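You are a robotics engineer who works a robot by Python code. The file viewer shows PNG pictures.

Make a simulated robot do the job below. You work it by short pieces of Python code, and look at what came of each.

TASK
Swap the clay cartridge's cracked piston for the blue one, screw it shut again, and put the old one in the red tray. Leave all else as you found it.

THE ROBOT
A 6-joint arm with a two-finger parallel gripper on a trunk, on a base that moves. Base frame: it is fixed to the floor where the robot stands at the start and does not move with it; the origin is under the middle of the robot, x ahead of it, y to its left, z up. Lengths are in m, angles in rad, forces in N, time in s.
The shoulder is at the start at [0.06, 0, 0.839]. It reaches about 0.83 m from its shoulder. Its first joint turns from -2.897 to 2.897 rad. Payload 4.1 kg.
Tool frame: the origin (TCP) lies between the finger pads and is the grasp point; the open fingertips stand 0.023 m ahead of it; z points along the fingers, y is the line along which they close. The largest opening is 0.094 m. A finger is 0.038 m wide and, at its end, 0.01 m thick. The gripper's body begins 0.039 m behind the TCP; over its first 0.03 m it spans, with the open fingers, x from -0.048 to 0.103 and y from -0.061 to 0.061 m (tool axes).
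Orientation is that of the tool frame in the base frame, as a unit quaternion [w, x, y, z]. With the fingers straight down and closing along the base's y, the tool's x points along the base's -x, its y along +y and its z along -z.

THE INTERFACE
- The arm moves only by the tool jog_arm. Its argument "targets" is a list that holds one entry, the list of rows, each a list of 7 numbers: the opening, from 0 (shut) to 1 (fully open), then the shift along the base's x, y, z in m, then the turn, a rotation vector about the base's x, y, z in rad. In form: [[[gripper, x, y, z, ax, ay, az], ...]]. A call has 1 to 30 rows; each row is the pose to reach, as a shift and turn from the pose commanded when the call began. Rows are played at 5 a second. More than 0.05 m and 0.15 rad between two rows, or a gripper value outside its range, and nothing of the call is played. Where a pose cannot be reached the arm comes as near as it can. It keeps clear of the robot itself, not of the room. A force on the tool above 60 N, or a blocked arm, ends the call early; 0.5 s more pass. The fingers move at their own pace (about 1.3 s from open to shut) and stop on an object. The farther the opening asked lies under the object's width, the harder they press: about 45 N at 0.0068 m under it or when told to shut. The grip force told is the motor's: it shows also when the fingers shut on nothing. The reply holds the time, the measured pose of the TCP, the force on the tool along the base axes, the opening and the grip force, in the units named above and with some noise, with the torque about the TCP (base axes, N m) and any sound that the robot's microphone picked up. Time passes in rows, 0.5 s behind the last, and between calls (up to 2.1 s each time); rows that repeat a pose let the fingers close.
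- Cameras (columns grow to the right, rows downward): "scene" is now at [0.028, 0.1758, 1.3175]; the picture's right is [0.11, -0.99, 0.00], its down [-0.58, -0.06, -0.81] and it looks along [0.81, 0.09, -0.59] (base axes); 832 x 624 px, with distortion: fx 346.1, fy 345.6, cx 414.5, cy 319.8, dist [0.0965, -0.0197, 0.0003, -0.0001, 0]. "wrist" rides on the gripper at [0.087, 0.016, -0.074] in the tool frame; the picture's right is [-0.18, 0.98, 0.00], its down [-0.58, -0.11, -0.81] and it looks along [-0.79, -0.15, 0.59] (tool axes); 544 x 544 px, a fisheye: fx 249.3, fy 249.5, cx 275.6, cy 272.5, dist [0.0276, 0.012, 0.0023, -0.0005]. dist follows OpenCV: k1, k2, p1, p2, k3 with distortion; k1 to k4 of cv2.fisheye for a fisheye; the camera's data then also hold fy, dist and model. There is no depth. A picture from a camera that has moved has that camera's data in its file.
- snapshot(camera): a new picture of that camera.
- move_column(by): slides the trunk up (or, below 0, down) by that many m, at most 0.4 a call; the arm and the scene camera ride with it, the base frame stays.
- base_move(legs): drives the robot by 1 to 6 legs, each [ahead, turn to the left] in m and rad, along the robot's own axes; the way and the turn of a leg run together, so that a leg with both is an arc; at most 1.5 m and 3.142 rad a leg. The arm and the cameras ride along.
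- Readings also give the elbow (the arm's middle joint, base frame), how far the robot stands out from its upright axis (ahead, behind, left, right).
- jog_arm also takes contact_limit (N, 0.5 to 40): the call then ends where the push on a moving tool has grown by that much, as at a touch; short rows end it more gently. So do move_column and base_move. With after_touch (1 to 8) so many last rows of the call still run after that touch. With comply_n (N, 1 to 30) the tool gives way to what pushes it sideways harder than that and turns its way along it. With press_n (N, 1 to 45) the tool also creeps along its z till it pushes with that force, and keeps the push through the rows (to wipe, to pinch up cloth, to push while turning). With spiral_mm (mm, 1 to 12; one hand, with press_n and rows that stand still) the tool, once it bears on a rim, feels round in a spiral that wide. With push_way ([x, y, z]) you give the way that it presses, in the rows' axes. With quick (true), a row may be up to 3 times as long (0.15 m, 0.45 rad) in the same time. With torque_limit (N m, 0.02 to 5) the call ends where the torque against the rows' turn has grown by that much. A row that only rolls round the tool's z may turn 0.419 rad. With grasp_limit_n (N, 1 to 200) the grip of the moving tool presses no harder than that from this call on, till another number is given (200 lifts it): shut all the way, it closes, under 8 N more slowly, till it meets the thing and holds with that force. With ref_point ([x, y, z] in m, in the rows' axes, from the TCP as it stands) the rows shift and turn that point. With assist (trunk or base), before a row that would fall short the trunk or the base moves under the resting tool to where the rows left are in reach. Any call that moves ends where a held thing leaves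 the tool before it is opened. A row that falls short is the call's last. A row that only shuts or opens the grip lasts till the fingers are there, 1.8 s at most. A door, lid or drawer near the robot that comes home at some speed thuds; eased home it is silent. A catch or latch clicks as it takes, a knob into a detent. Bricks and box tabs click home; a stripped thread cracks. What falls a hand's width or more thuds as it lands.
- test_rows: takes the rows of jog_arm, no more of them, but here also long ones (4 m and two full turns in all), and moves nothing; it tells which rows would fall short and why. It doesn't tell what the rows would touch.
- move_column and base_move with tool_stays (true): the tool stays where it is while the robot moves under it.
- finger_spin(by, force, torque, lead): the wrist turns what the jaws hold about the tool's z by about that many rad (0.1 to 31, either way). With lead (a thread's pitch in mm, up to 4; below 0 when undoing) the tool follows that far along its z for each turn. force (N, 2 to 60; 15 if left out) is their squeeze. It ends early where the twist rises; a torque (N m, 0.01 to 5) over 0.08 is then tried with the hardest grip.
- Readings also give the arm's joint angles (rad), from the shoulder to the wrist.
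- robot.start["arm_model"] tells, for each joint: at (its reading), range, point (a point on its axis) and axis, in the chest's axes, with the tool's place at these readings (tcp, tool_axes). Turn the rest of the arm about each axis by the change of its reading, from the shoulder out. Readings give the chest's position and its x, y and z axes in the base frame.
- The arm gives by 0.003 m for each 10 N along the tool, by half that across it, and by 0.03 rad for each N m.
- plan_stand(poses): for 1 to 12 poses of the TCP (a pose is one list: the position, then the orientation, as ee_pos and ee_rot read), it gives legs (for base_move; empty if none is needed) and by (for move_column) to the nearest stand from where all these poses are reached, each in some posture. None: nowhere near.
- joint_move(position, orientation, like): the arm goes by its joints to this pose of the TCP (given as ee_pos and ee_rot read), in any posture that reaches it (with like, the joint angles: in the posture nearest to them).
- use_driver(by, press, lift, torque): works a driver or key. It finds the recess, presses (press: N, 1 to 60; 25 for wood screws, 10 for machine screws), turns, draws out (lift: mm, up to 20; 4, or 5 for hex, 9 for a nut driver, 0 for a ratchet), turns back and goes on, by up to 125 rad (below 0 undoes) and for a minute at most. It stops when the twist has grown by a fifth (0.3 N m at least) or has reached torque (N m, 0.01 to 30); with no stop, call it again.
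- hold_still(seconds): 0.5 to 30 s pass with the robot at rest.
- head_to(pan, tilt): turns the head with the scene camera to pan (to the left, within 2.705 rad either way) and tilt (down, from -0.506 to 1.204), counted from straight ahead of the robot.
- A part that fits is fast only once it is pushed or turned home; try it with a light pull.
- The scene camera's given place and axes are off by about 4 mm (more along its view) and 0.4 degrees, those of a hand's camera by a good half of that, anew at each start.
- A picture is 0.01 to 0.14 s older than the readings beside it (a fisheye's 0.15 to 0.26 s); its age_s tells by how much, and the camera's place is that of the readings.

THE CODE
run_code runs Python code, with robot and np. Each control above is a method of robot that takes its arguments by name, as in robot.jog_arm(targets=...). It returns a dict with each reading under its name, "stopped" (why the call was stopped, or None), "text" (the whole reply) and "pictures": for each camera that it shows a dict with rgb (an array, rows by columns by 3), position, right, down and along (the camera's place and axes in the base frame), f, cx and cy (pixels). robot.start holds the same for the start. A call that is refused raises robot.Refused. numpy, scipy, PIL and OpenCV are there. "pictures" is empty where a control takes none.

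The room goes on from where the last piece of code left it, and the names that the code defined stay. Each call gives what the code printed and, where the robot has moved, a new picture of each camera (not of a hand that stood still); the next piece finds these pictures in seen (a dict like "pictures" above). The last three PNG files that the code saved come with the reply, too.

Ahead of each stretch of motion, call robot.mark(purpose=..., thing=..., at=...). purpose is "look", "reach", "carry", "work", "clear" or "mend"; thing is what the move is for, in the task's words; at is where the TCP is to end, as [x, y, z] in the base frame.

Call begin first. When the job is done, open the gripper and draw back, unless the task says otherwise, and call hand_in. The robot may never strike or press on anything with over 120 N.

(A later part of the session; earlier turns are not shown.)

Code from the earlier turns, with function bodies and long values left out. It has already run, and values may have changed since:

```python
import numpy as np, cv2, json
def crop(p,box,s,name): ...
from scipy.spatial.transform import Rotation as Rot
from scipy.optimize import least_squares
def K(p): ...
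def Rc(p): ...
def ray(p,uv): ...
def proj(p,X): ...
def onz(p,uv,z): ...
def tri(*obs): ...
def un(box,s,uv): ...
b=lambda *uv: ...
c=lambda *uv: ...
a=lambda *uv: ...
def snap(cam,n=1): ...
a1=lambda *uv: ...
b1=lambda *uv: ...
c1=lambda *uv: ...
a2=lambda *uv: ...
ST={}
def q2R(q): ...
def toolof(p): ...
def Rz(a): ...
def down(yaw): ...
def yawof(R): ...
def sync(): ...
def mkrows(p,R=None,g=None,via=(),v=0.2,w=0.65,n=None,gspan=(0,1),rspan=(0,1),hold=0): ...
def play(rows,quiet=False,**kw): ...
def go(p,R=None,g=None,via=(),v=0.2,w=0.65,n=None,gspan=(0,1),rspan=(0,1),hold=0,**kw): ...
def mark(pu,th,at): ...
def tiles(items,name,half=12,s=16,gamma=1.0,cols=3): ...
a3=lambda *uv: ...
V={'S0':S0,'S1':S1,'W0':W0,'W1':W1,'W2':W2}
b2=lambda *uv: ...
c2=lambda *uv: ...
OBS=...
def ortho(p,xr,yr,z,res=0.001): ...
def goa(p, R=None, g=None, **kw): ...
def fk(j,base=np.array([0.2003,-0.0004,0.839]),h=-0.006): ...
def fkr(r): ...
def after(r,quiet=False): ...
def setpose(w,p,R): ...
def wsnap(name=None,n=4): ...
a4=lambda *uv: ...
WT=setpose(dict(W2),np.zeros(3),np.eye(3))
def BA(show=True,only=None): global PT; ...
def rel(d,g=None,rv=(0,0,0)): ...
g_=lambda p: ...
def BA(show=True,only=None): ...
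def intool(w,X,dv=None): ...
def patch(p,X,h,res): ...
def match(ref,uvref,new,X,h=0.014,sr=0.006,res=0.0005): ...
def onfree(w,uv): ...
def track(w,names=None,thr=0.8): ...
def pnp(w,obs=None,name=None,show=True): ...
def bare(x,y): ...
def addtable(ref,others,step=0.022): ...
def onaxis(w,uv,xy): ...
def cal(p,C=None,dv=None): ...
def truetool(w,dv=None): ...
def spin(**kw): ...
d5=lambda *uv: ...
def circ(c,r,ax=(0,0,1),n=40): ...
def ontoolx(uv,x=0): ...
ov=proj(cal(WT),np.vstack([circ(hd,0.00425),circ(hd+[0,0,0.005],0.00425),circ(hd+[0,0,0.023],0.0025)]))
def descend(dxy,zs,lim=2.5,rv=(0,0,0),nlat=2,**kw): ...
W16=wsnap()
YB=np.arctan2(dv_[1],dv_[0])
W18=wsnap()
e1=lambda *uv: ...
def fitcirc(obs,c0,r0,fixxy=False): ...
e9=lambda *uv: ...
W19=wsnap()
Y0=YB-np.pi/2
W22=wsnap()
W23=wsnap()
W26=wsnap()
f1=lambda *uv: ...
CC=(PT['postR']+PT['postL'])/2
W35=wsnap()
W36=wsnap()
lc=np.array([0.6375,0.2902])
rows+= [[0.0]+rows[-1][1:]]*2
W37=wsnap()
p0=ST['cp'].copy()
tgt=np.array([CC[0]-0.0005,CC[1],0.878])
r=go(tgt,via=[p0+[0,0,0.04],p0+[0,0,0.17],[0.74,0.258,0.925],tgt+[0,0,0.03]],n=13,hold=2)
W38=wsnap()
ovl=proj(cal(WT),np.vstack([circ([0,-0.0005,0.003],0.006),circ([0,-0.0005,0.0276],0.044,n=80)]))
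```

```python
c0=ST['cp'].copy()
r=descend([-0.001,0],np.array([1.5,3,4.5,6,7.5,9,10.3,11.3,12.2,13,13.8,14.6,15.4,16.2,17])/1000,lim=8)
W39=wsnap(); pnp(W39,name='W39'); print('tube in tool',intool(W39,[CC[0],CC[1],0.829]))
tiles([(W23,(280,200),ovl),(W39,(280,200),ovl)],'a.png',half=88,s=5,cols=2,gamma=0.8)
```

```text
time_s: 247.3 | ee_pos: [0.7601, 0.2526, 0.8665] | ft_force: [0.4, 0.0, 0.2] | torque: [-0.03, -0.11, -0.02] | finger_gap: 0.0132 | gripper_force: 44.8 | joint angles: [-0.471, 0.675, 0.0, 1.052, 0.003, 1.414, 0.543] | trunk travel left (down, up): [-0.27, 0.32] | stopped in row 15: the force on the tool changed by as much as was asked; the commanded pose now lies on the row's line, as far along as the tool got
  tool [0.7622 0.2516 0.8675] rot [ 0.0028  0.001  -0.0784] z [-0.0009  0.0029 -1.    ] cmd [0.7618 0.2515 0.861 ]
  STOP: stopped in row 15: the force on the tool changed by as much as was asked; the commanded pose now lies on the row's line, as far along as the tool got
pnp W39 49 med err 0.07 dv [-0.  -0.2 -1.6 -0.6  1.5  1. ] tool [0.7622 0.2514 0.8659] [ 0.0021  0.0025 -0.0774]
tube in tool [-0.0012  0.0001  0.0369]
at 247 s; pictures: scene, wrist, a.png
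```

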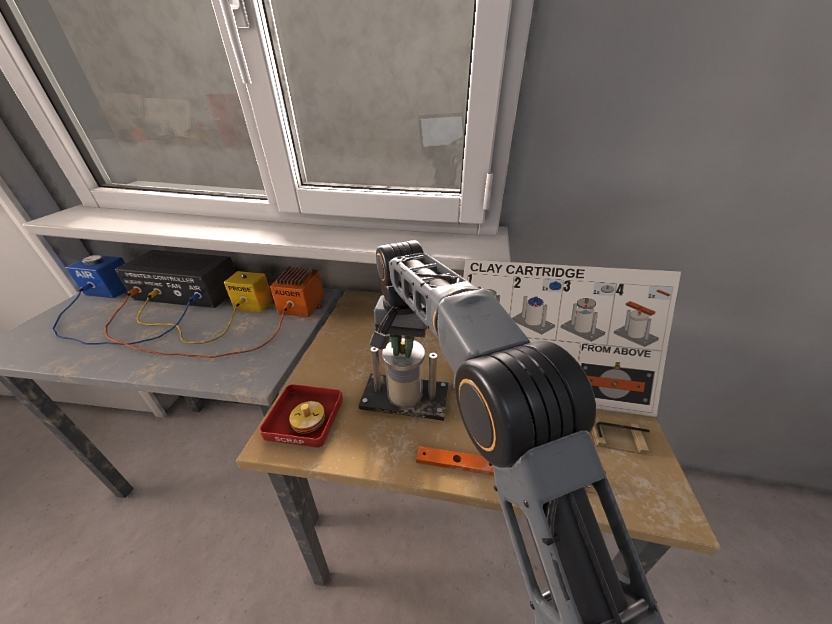

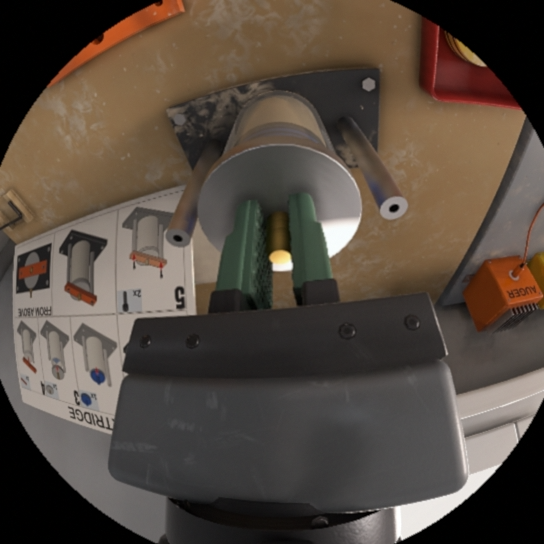

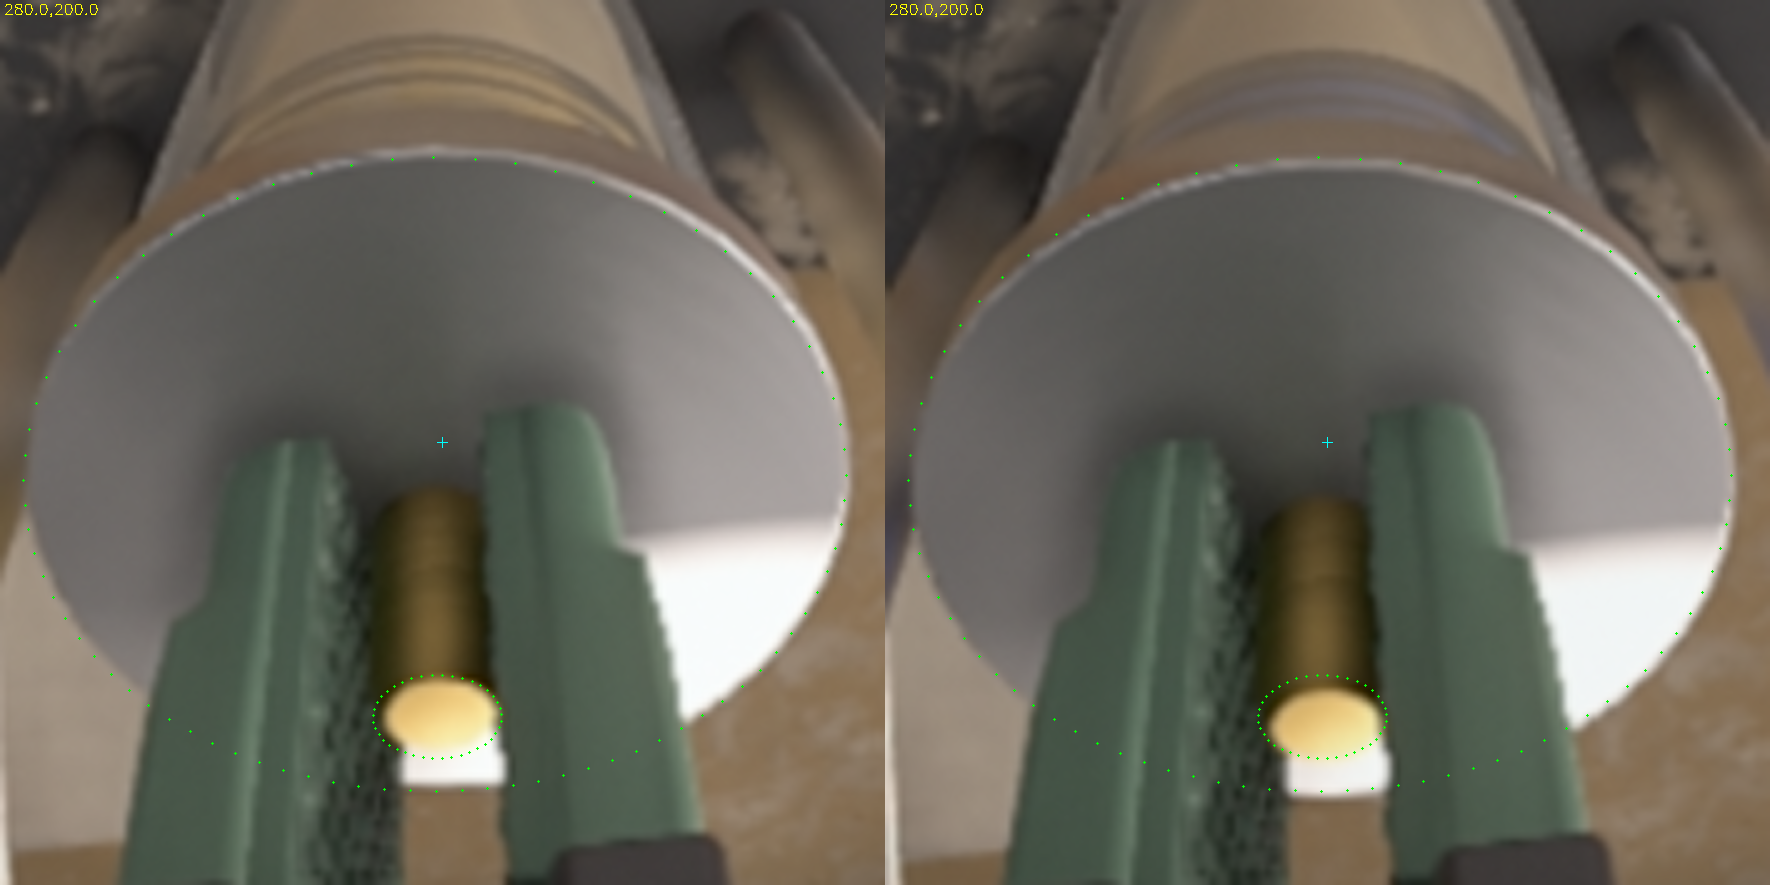

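```python
ST['cp'],ST['cR']=np.array([0.7618,0.2515,0.866]),down(Y0)
mark('clear','lid of the cartridge',[CC[0],CC[1],0.90])
r=play([rel([0.0004,0,0],0.28)],quiet=True)
p0=ST['cp'].copy(); tgt=np.array([0.6147,0.135,0.748])
mark('reach','orange bar of the cartridge',[0.6147,0.135,0.7245])
r=go(tgt,Rot.from_rotvec([-0.001,-0.001,0]).as_matrix()@down(YB),0.46,via=[p0+[0,0,0.025],p0+[0,0,0.05],[0.62,0.15,0.91],tgt+[0,0,0.05]],rspan=(0.06,0.95),gspan=(0.2,0.8),n=16,hold=1); ST['cR']=down(YB)
W40=wsnap(); pnp(W40,name='W40')
crop(W40,(170,50,390,320),4,'a.png')
```

```text
time_s: 251.6 | ee_pos: [0.6141, 0.1344, 0.7484] | ft_force: [0.9, -0.2, -0.4] | torque: [-0.02, 0.06, 0.01] | finger_gap: 0.0444 | gripper_force: 0.1 | joint angles: [-0.372, 0.25, 0.0, 2.087, -0.003, 0.81, -1.124] | trunk travel left (down, up): [-0.27, 0.32]
  tool [0.6145 0.1346 0.7492] rot [0.0001 0.0065 1.4921] z [-0.0044 -0.004  -1.    ] cmd [0.6147 0.135  0.748 ]
pnp W40 12 med err 0.10 dv [-0.2 -0.2 -0.9  0.5  1.5 -0.3] tool [0.6143 0.1344 0.7483] [0.0016 0.0074 1.4918]
at 252 s; pictures: scene, wrist, a.png
```

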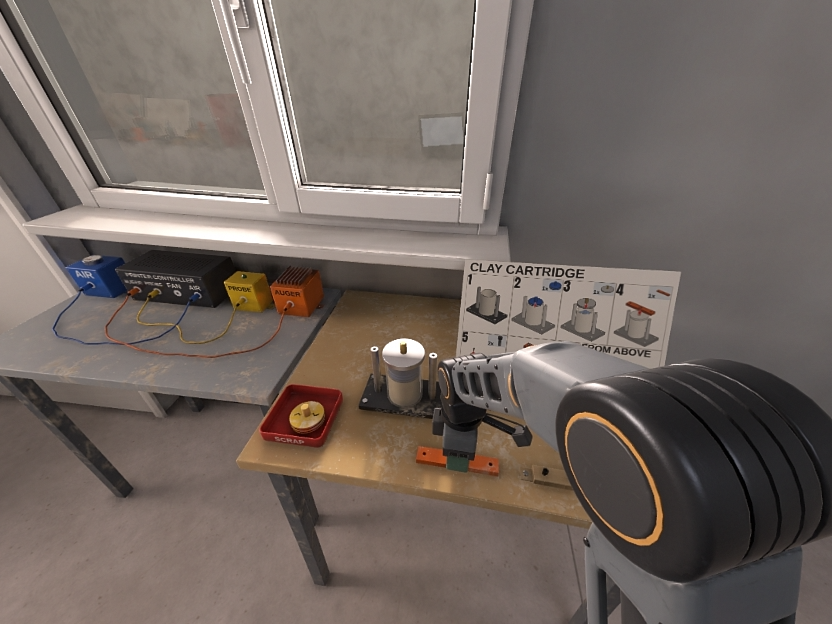

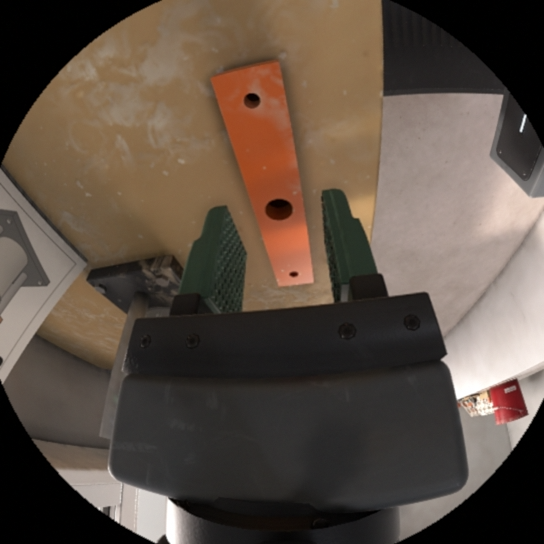

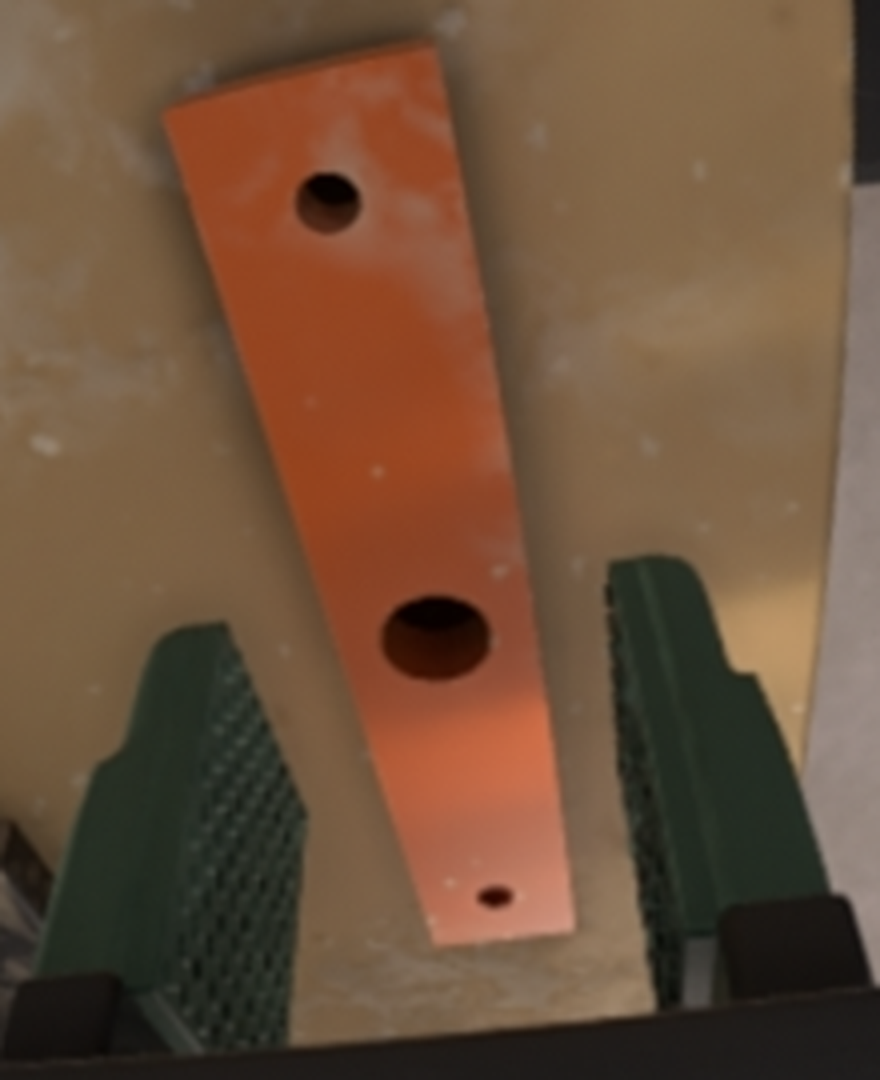

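```python
cw=cal(W40); print([onz(cw,e1(*u),0.711) for u in [(328,202),(436,638),(495,896)]])
rows=mkrows([0.6147,0.135,0.7243],Rot.from_rotvec([0,-0.002,0]).as_matrix()@down(YB),0.4,n=3); rows+= [[0.0]+rows[-1][1:]]*2
r=play(rows); ST['cR']=down(YB)
W41=wsnap(); pnp(W41,name='W41')
assert r['finger_gap']>0.02
dv_=PT['postL']-PT['postR']; print(np.arctan2(dv_[1],dv_[0]),np.linalg.norm(dv_))
p0=ST['cp'].copy(); tgt=np.array([CC[0]-0.0007,CC[1],0.894])
mark('carry','orange bar of the cartridge',[CC[0],CC[1],0.8645])
r=go(tgt,via=[p0+[0,0,0.04],p0+[0,0,0.19],[0.73,0.225,0.935],tgt+[0,0,0.025]],n=14,hold=2)
W42=wsnap(); pnp(W42,name='W42')
addtable('W42',['W18','W19','W20','W22'],step=0.016)
crop(W42,(170,50,390,320),4,'a.png')
```

```text
[array([0.6097, 0.0729, 0.711 ]), array([0.6146, 0.1344, 0.711 ]), array([0.6196, 0.1962, 0.711 ])]
time_s: 253.5 | ee_pos: [0.6125, 0.1354, 0.7233] | ft_force: [-2.2, 0.5, 2.1] | mean force: [-0.48, -0.27, 0.28] | torque: [0.3, 0.02, 0.12] | finger_gap: 0.0278 | gripper_force: 45.0 | joint angles: [-0.374, 0.298, 0.0, 2.114, -0.007, 0.728, -1.119] | trunk travel left (down, up): [-0.27, 0.32]
  tool [0.6134 0.1345 0.7239] rot [-0.0053  0.0004  1.4923] z [ 0.003  -0.0038 -1.    ] cmd [0.6147 0.135  0.7243]
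pnp W41 13 med err 0.13 dv [ 0.2  0.1 -0.7  0.4  2.2 -1.5] tool [0.6135 0.1346 0.7232] [-0.0034  0.0019  1.4908]
1.492459462993152 0.12498543472972644
time_s: 256.8 | ee_pos: [0.761, 0.2522, 0.8933] | ft_force: [1.0, -0.4, -1.2] | mean force: [-0.09, 0.19, -0.8] | torque: [-0.01, -0.03, 0.0] | finger_gap: 0.0278 | gripper_force: 44.9 | joint angles: [-0.475, 0.668, 0.0, 0.983, -0.005, 1.489, -1.023] | trunk travel left (down, up): [-0.27, 0.32]
  tool [0.7609 0.2518 0.8948] rot [-0.0057 -0.0001  1.4924] z [ 0.0036 -0.0038 -1.    ] cmd [0.7626 0.2515 0.894 ]
pnp W42 7 med err 0.09 dv [ 0.5  0.2 -1.7  0.4 -0.1  0.1] tool [0.7613 0.252  0.8931] [-0.0055 -0.0004  1.4925]
added 149
at 257 s; pictures: scene, wrist, a.png
```

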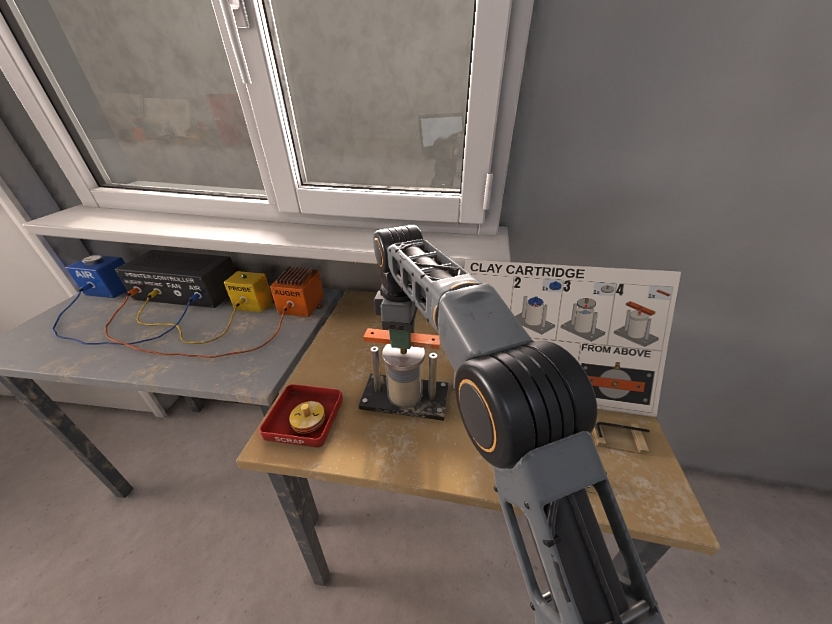

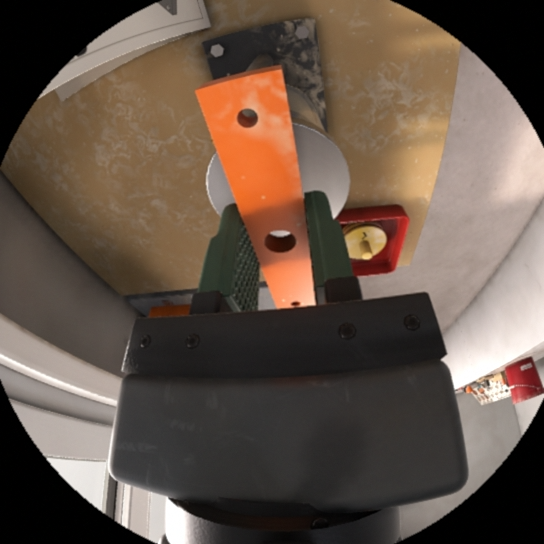

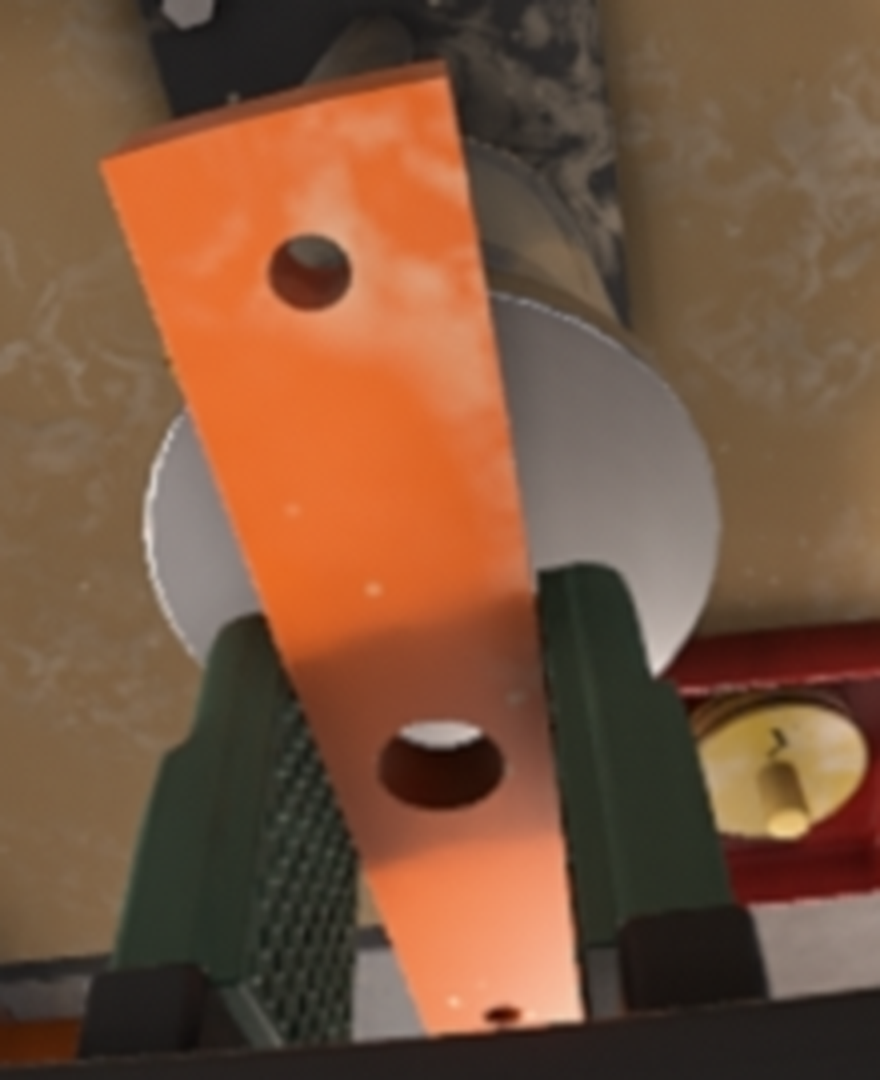

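```python
def tan_ok(w,X,h=0.018):
    o=np.linspace(-h,h,9); G=np.array([[X[0]+i,X[1]+j,X[2]] for i in o for j in o]); uv=np.round(proj(cal(w),G)).astype(int)
    if uv.min()<0 or uv.max()>543: return False
    c_=np.asarray(w['rgb'],float)[uv[:,1],uv[:,0]]+1; gr=c_[:,1]/c_[:,0]; br=c_[:,2]/c_[:,0]
    return bool(np.all((gr>0.68)&(gr<0.88)&(br>0.42)&(br<0.76)&(c_[:,0]>45)))
bad=[]
for n in list(OBS):
    if n[:2]=='t_' and list(OBS[n])[0]=='W42':
        OBS[n]={k:u for k,u in OBS[n].items() if tan_ok(V[k],PT[n]) and np.linalg.norm(proj(cal(V[k]),PT[n])-u)<1.0}
        if len(OBS[n])<3 or 'W42' not in OBS[n]: bad.append(n); del OBS[n]; del PT[n]
print(len(bad),len(OBS))
for k in ('W18','W19','W20','W42'): pnp(V[k],name=k)
BG=np.array([[0.0625,0,0],[0,0,0],[-0.0625,0,0],[0.0765,-0.014,0],[0.0765,0.014,0]])
def barfit(uvs,zprior):
    U=np.array([e1(*u) for u in uvs]); c_=cal(WT)
    pts=lambda x:(BG*[x[6],1,1])@Rot.from_rotvec(x[3:6]).as_matrix().T+x[:3]
    s=least_squares(lambda x:np.r_[(proj(c_,pts(x))-U).ravel()/0.3,x[3]/0.003,x[4]/0.006,(x[2]-zprior)/0.0005,(x[6]-1)/0.004],[0,0,zprior,0,0,0,1],x_scale=1e-3)
    print('bar',s.x,np.round(s.fun,1)); return pts(s.x)
B19=barfit([(309,258),(440,750),(502,1002),(100,152),(444,63)],0.0132)
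B42=barfit([(310,271),(442,764),(503,1014),(99,163),(448,77)],0.0123)
p,R=truetool(W42); Hs=p+B42[:3]@R.T; print(Hs,'\n',Hs[:,:2]-np.array([PT['postR'],CC,PT['postL']])[:,:2])
print('lid',fitcirc([(W42,[e1(*u) for u in [(144,525),(160,450),(185,410),(160,605),(200,660),(500,295),(600,330),(680,410),(719,520),(700,610),(660,672)]]),],np.r_[CC[:2],0.8388],0.044)[0])
def lidxy(w,uvs,z=0.8388):
    P=onz(cal(w),np.array(uvs),z)[:,:2]; s=least_squares(lambda x:(np.linalg.norm(P-x[:2],axis=1)-x[2])*1000,[*CC[:2],0.044],x_scale=1e-3); return s.x
print(lidxy(W42,[e1(*u) for u in [(144,525),(160,450),(185,410),(160,605),(200,660),(500,295),(600,330),(680,410),(719,520),(700,610),(660,672)]]),lidxy(W18,[e1(*u) for u in [(150,555),(183,448),(240,380),(530,320),(640,365),(700,435),(733,530),(340,771),(580,760)]]))
```

```text
6 237
pnp W18 147 med err 0.03 dv [-0.  -0.7  3.6  0.1 -0.6  1. ] tool [0.7634 0.25   0.8883] [ 0.0019 -0.0006  1.4948]
pnp W19 145 med err 0.04 dv [-0.4  0.6 -0.6  1.1  1.   0.3] tool [0.7619 0.2517 0.8646] [ 0.0015 -0.0005  1.4953]
pnp W20 150 med err 0.03 dv [ 0.  -0.2 -1.8  1.2  0.4  0.2] tool [0.7632 0.2513 0.9026] [ 0.0014 -0.0001  1.4952]
pnp W42 150 med err 0.01 dv [ 0.5  0.2 -1.7  0.4 -0.1  0.1] tool [0.7613 0.252  0.8931] [-0.0055 -0.0004  1.4925]
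bar [ 0.0007 -0.      0.0138  0.0009  0.0031  0.0007  0.9928] [-0.3 -0.4  0.1  2.1  0.8 -0.9  0.3 -2.  -0.6  1.4  0.3  0.5  1.1 -1.8]
bar [-0.0003 -0.      0.0122  0.0006  0.0007  0.002   0.9946] [ 0.3  0.2 -0.4  2.2  0.4 -1.4  1.  -1.  -1.2 -0.   0.2  0.1 -0.1 -1.3]
[[0.7564 0.1903 0.8811]
 [0.7614 0.2523 0.8809]
 [0.7664 0.3142 0.8806]] 
 [[-0.0019  0.0011]
 [-0.0018  0.0007]
 [-0.0017  0.0004]]
lid [0.7395 0.1661 0.9658 0.    ]
[0.7622 0.251  0.0437] [0.7626 0.2511 0.0439]
at 257 s; pictures: none, as the robot has not moved
```

```python
c0=ST['cp'].copy()
r=descend([0.0002,-0.0005],np.array([2,4,6,8,11,15,19,23,26,27.6,28.6,29.4,30.2,31,31.8,32.6,33.4])/1000,lim=5,rv=[0.001,0,0])
W43=wsnap(); p,R=pnp(W43,name='W43'); Hs=p+B42[:3]@R.T; print(Hs,'\n',Hs[:,:2]-np.array([PT['postR'],CC,PT['postL']])[:,:2])
crop(W43,(170,50,390,320),4,'a.png')
tiles([(W19,e1(309,258)),(W43,e1(310,271),proj(cal(W43),circ(PT['postR'],0.0025)))],'b.png',half=16,s=16,gamma=0.45,cols=2)
```

```text
time_s: 260.6 | ee_pos: [0.7609, 0.25, 0.8628] | ft_force: [-0.1, -0.6, 0.6] | torque: [0.02, 0.02, 0.05] | finger_gap: 0.0278 | gripper_force: 45.2 | joint angles: [-0.471, 0.674, 0.0, 1.063, -0.005, 1.401, -1.026] | trunk travel left (down, up): [-0.27, 0.32] | stopped in row 16: the force on the tool changed by as much as was asked; the commanded pose now lies on the row's line, as far along as the tool got
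  tool [0.7629 0.2504 0.8644] rot [-0.0063 -0.0022  1.4919] z [ 0.0053 -0.0029 -1.    ] cmd [0.7628 0.251  0.8606]
  STOP: stopped in row 16: the force on the tool changed by as much as was asked; the commanded pose now lies on the row's line, as far along as the tool got
pnp W43 146 med err 0.04 dv [-0.1 -0.4 -1.4 -0.   1.   0.4] tool [0.7628 0.25   0.8629] [-0.0055 -0.0014  1.4922]
[[0.7579 0.1883 0.8509]
 [0.7629 0.2502 0.8507]
 [0.7679 0.3122 0.8505]] 
 [[-0.0004 -0.001 ]
 [-0.0003 -0.0013]
 [-0.0002 -0.0016]]
at 261 s; pictures: scene, wrist, a.png, b.png
```

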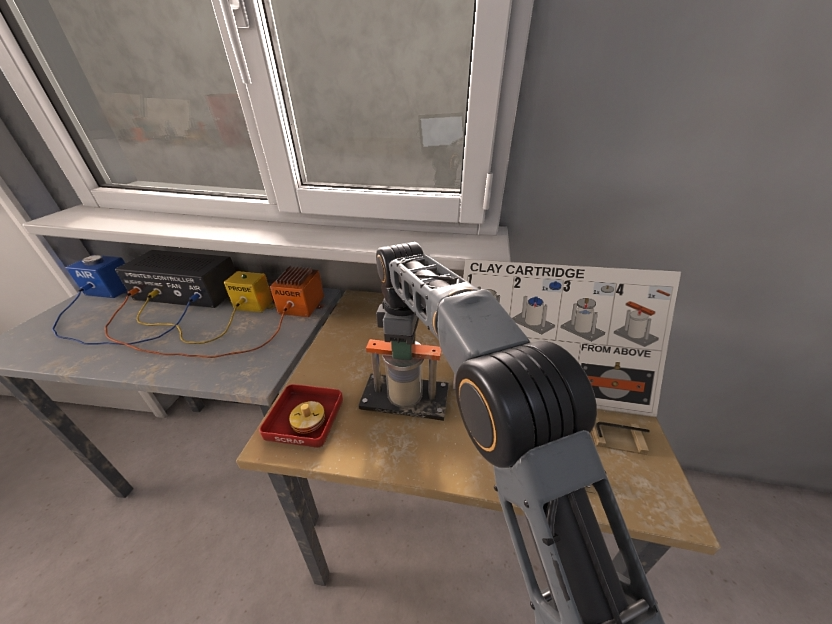

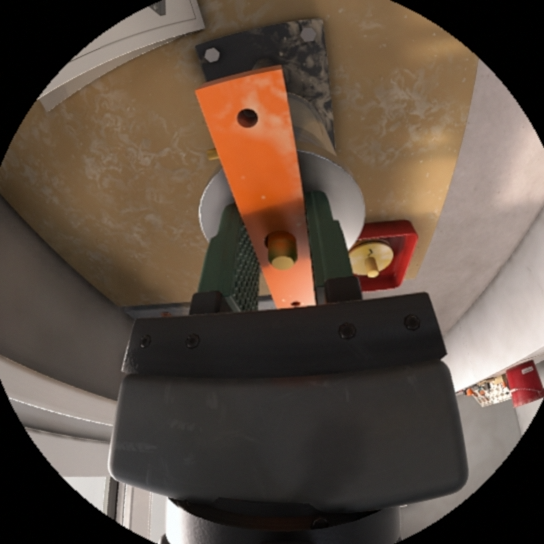

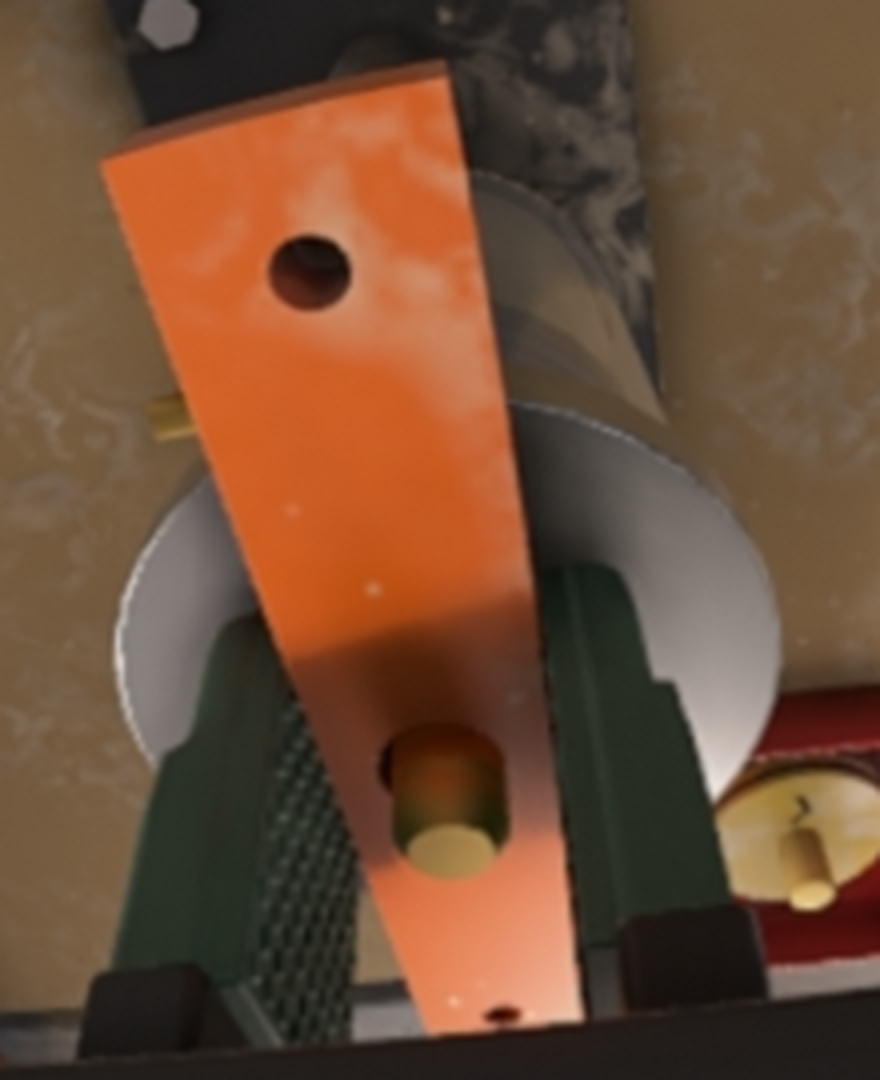

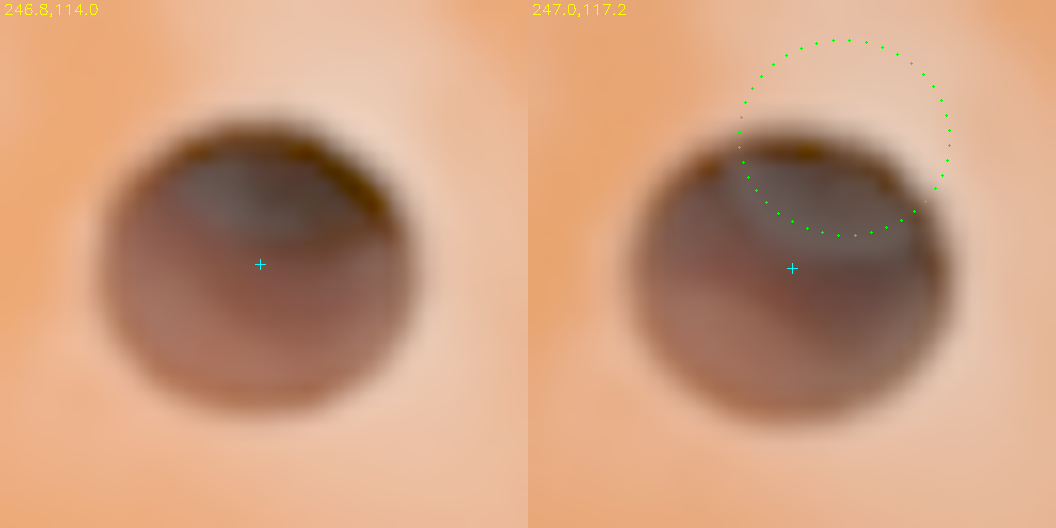

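```python
ST['cp'],ST['cR']=np.array([0.7628,0.2510,0.8632]),down(YB)
r=play([rel([0,0.0004,0]),rel([0,0.0007,0]),rel([0,0.0007,0])])
W44=wsnap(n=8); p,R=pnp(W44,name='W44'); Hs=p+B42[:3]@R.T; print(Hs[:,:2]-np.array([PT['postR'],CC,PT['postL']])[:,:2])
tiles([(w,e1(310,271),np.vstack([proj(cal(w),circ(PT['postR'],0.0025)),proj(cal(WT),circ(B42[0]+[0,0,0.012],0.0033,n=20))])) for w in (W42,W43,W44)],'b.png',half=16,s=16,gamma=0.45,cols=3)
```

```text
time_s: 261.3 | ee_pos: [0.7614, 0.252, 0.8627] | ft_force: [0.4, 0.2, -1.3] | torque: [-0.02, -0.01, 0.0] | finger_gap: 0.0278 | gripper_force: 45.2 | joint angles: [-0.473, 0.675, 0.0, 1.059, -0.005, 1.405, -1.025] | trunk travel left (down, up): [-0.27, 0.32]
  tool [0.7625 0.2514 0.8651] rot [-0.006  -0.0011  1.4928] z [ 0.0044 -0.0033 -1.    ] cmd [0.7628 0.2517 0.8632]
pnp W44 146 med err 0.03 dv [ 0.3 -0.9 -2.1  0.2  0.7 -0.6] tool [0.7628 0.2505 0.863 ] [-0.0053 -0.0007  1.4922]
[[-0.0004 -0.0004]
 [-0.0003 -0.0007]
 [-0.0002 -0.0011]]
at 261 s; pictures: scene, wrist, b.png
```

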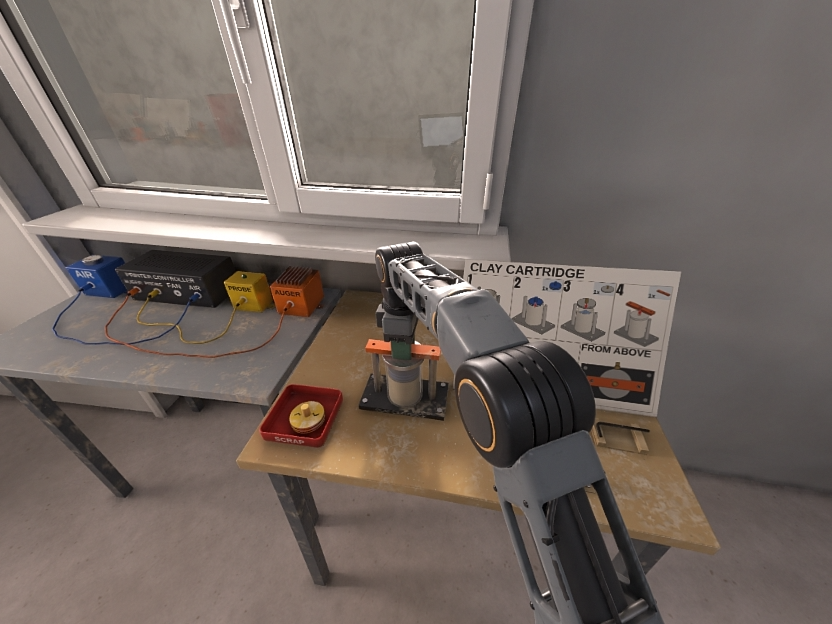

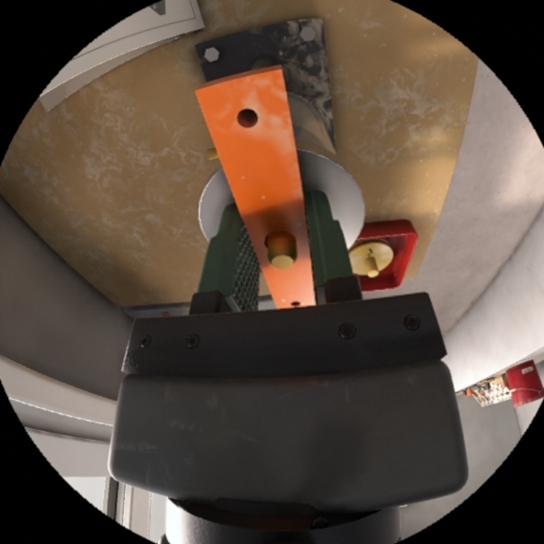

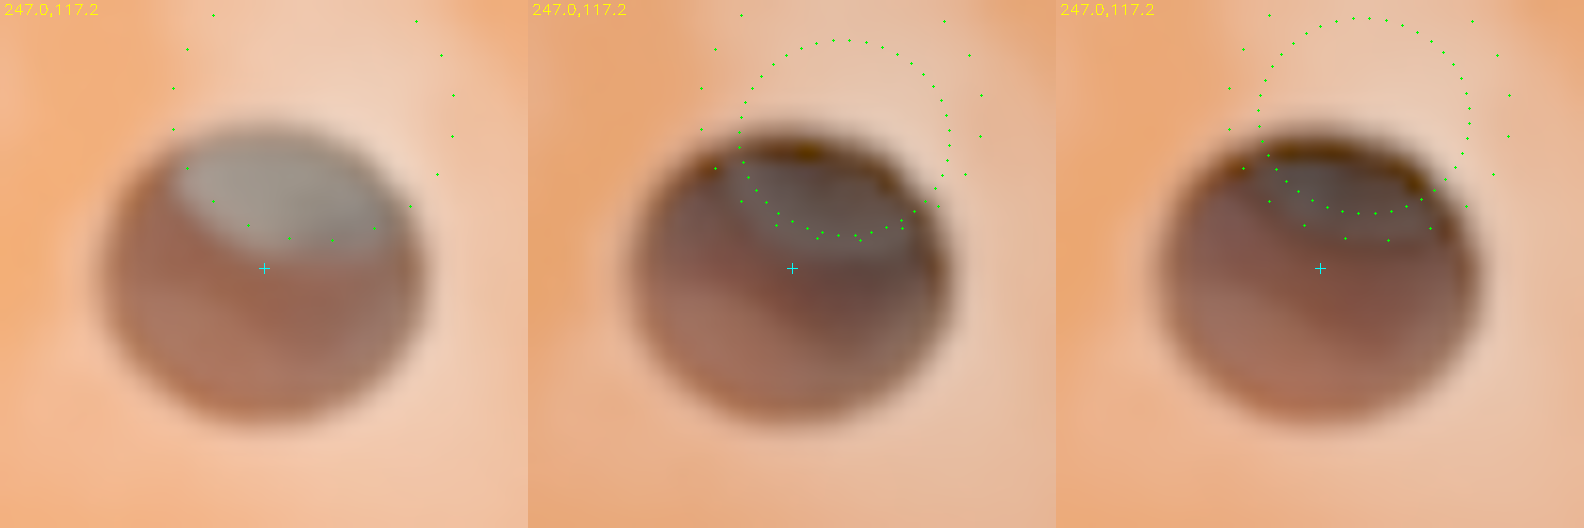

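```python
r=play([rel([0,0.0005,0]),rel([0,0.0005,-0.0002])],quiet=True)
mark('clear','orange bar of the cartridge',[CC[0],CC[1],0.90])
r=play([rel([0,0,0],0.42)],quiet=True)
W45=wsnap(n=6); pnp(W45,name='W45')
p0=ST['cp'].copy(); h2=PT['hole2']; tgt=np.array([h2[0],h2[1],0.756])
crop(W45,(170,50,390,320),4,'a.png')
mark('reach','right screw',[h2[0],h2[1],0.740])
r=go(tgt,Rot.from_rotvec([0.0015,0,0]).as_matrix()@down(YB),0.2,via=[p0+[0,0,0.025],p0+[0,0,0.05],[0.64,0.08,0.91],tgt+[0,0,0.06]],gspan=(0.25,0.8),hold=2); ST['cR']=down(YB)
W46=wsnap(); pnp(W46,name='W46')
def scr(c_,top): return np.vstack([circ([c_[0],c_[1],top],0.00425),circ([c_[0],c_[1],top-0.005],0.00425),circ(c_,0.0033)])
tiles([(W46,(279,210),proj(cal(W46),scr(h2,0.7229)))],'b.png',half=26,s=16,gamma=0.5,cols=1)
```

```text
pnp W45 144 med err 0.04 dv [-0.3 -0.  -1.2 -1.2  0.8  1.2] tool [0.7633 0.2511 0.8628] [-0.0049 -0.0023  1.4917]
time_s: 266.4 | ee_pos: [0.5992, -0.0636, 0.7566] | ft_force: [-0.9, -0.6, 0.9] | mean force: [-0.15, -0.14, -0.16] | torque: [-0.01, 0.01, -0.01] | finger_gap: 0.0174 | gripper_force: 0.1 | joint angles: [0.173, 0.14, 0.0, 2.206, -0.003, 0.798, -1.669] | trunk travel left (down, up): [-0.27, 0.32]
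  tool [ 0.5996 -0.0626  0.7573] rot [0.0009 0.0036 1.4922] z [-0.0029 -0.0016 -1.    ] cmd [ 0.5984 -0.0642  0.756 ]
pnp W46 37 med err 0.10 dv [ 0.1 -0.6 -0.8  0.1  0.5  0.2] tool [ 0.5997 -0.0632  0.7565] [0.0013 0.0039 1.4924]
at 266 s; pictures: scene, wrist, a.png, b.png
```

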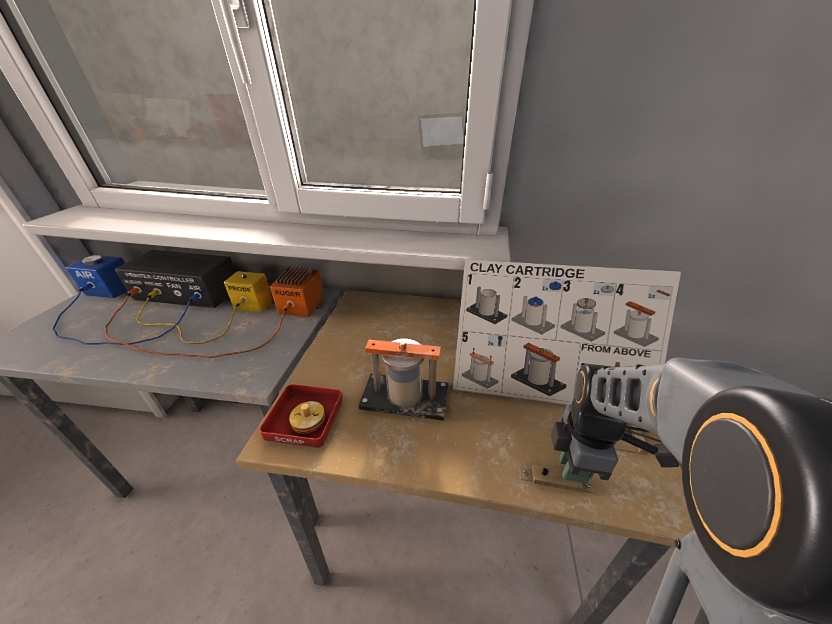

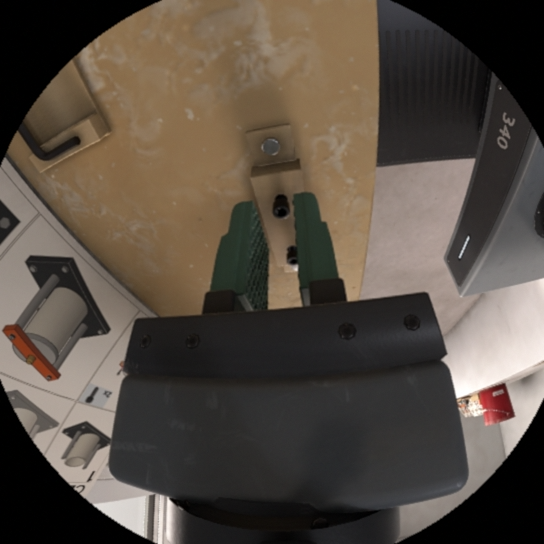

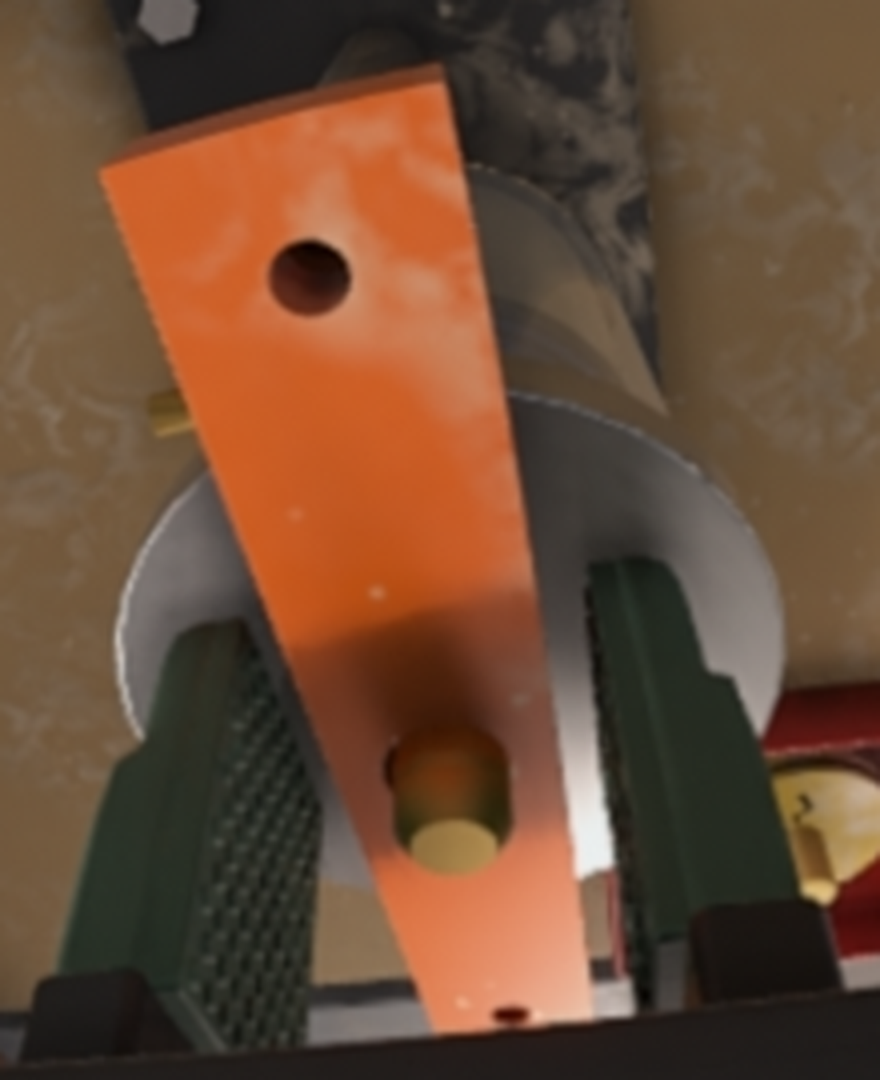

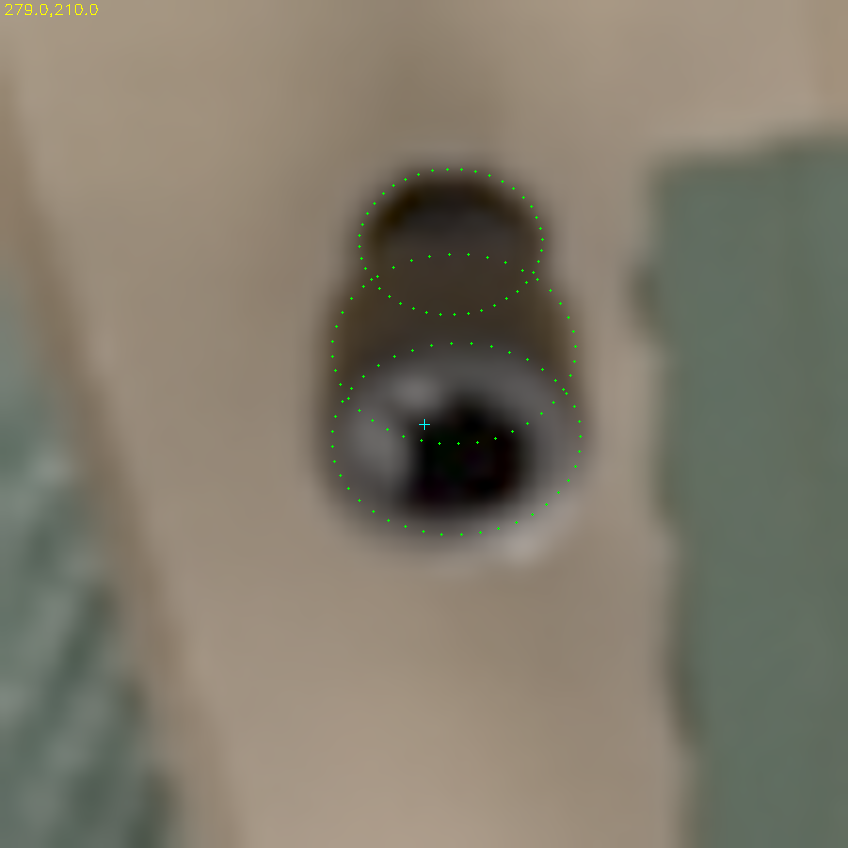

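```python
B45=barfit([(310,277),(446,767),(511,1015),(98,173),(446,81)],0.0120); p,R=truetool(W45); Hs=p+B45[:3]@R.T; print(Hs[:,:2]-np.array([PT['postR'],CC,PT['postL']])[:,:2])
print('head',tri((cal(W46),np.array([281.0,211.6])),(cal(W16),np.array([261.8,137.6]))))
rows=mkrows([h2[0]-0.0003,h2[1]-0.0002,0.7423],None,0.16,n=3); rows+= [[0.0]+rows[-1][1:]]*2
r=play(rows,grasp_limit_n=30)
W47=wsnap(); pnp(W47,name='W47'); print('hole in tool',intool(W47,h2))
assert r['finger_gap']>0.006
p0=ST['cp'].copy(); PR=(PT['postR']+PT['scrR'])/2; tgt=np.array([PR[0]-0.0002,PR[1],0.851+0.042+0.004])
mark('carry','right screw',[PR[0],PR[1],0.879])
r=go(tgt,via=[p0+[0,0,0.02],p0+[0,0,0.07],[0.66,0.07,0.94],tgt+[0,0,0.035]],n=16,hold=2)
W48=wsnap(); pnp(W48,name='W48'); print('post in tool',intool(W48,[*PR[:2],0.851]))
tiles([(W47,(279,212),ov),(W48,(279,212),np.vstack([ov,proj(cal(W48),circ([*PR[:2],0.851],0.0033))]))],'a.png',half=34,s=12,gamma=0.5,cols=2)
```

```text
bar [-0.0006  0.0006  0.012   0.001   0.0015 -0.009   0.9932] [ 0.2  0.4  0.6  2.1  0.1 -1.3  0.7 -2.1 -1.5  0.8  0.3  0.3 -0.  -1.7]
[[ 0.0001  0.0006]
 [-0.0004  0.0002]
 [-0.001  -0.0002]]
head (array([ 0.5982, -0.0649,  0.7242]), [array([ 0.1, -0. ]), array([-0.2,  0. ])])
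time_s: 268.0 | ee_pos: [0.5995, -0.0634, 0.7424] | ft_force: [0.4, -0.4, 0.8] | mean force: [0.31, -0.15, -0.12] | torque: [-0.03, 0.04, -0.03] | finger_gap: 0.0085 | gripper_force: 32.0 | joint angles: [0.176, 0.171, 0.0, 2.218, -0.005, 0.752, -1.67] | trunk travel left (down, up): [-0.27, 0.32]
  tool [ 0.6001 -0.0639  0.7435] rot [-0.0026  0.0027  1.4917] z [-0.0002 -0.0034 -1.    ] cmd [ 0.5981 -0.0644  0.7423]
pnp W47 38 med err 0.10 dv [-0.5 -0.3 -1.8 -1.5  1.9  0.6] tool [ 0.5996 -0.0642  0.7417] [-0.0024  0.0054  1.4923]
hole in tool [-0.0001  0.0011  0.0302]
time_s: 271.8 | ee_pos: [0.7584, 0.1894, 0.8947] | ft_force: [-0.7, -1.0, 0.7] | mean force: [0.32, -0.11, -0.45] | torque: [-0.01, -0.01, 0.02] | finger_gap: 0.0082 | gripper_force: 30.7 | joint angles: [-0.372, 0.559, 0.0, 1.157, -0.002, 1.429, -1.126] | trunk travel left (down, up): [-0.27, 0.32]
  tool [0.7592 0.19   0.8956] rot [-0.0006  0.0044  1.4923] z [-0.0026 -0.0031 -1.    ] cmd [0.758  0.1894 0.897 ]
pnp W48 157 med err 0.06 dv [-0.2 -0.1 -0.4 -0.1  0.2  0.3] tool [0.759  0.1899 0.8952] [-0.0005  0.0047  1.4926]
post in tool [0.0004 0.0006 0.0442]
at 272 s; pictures: scene, wrist, a.png
```

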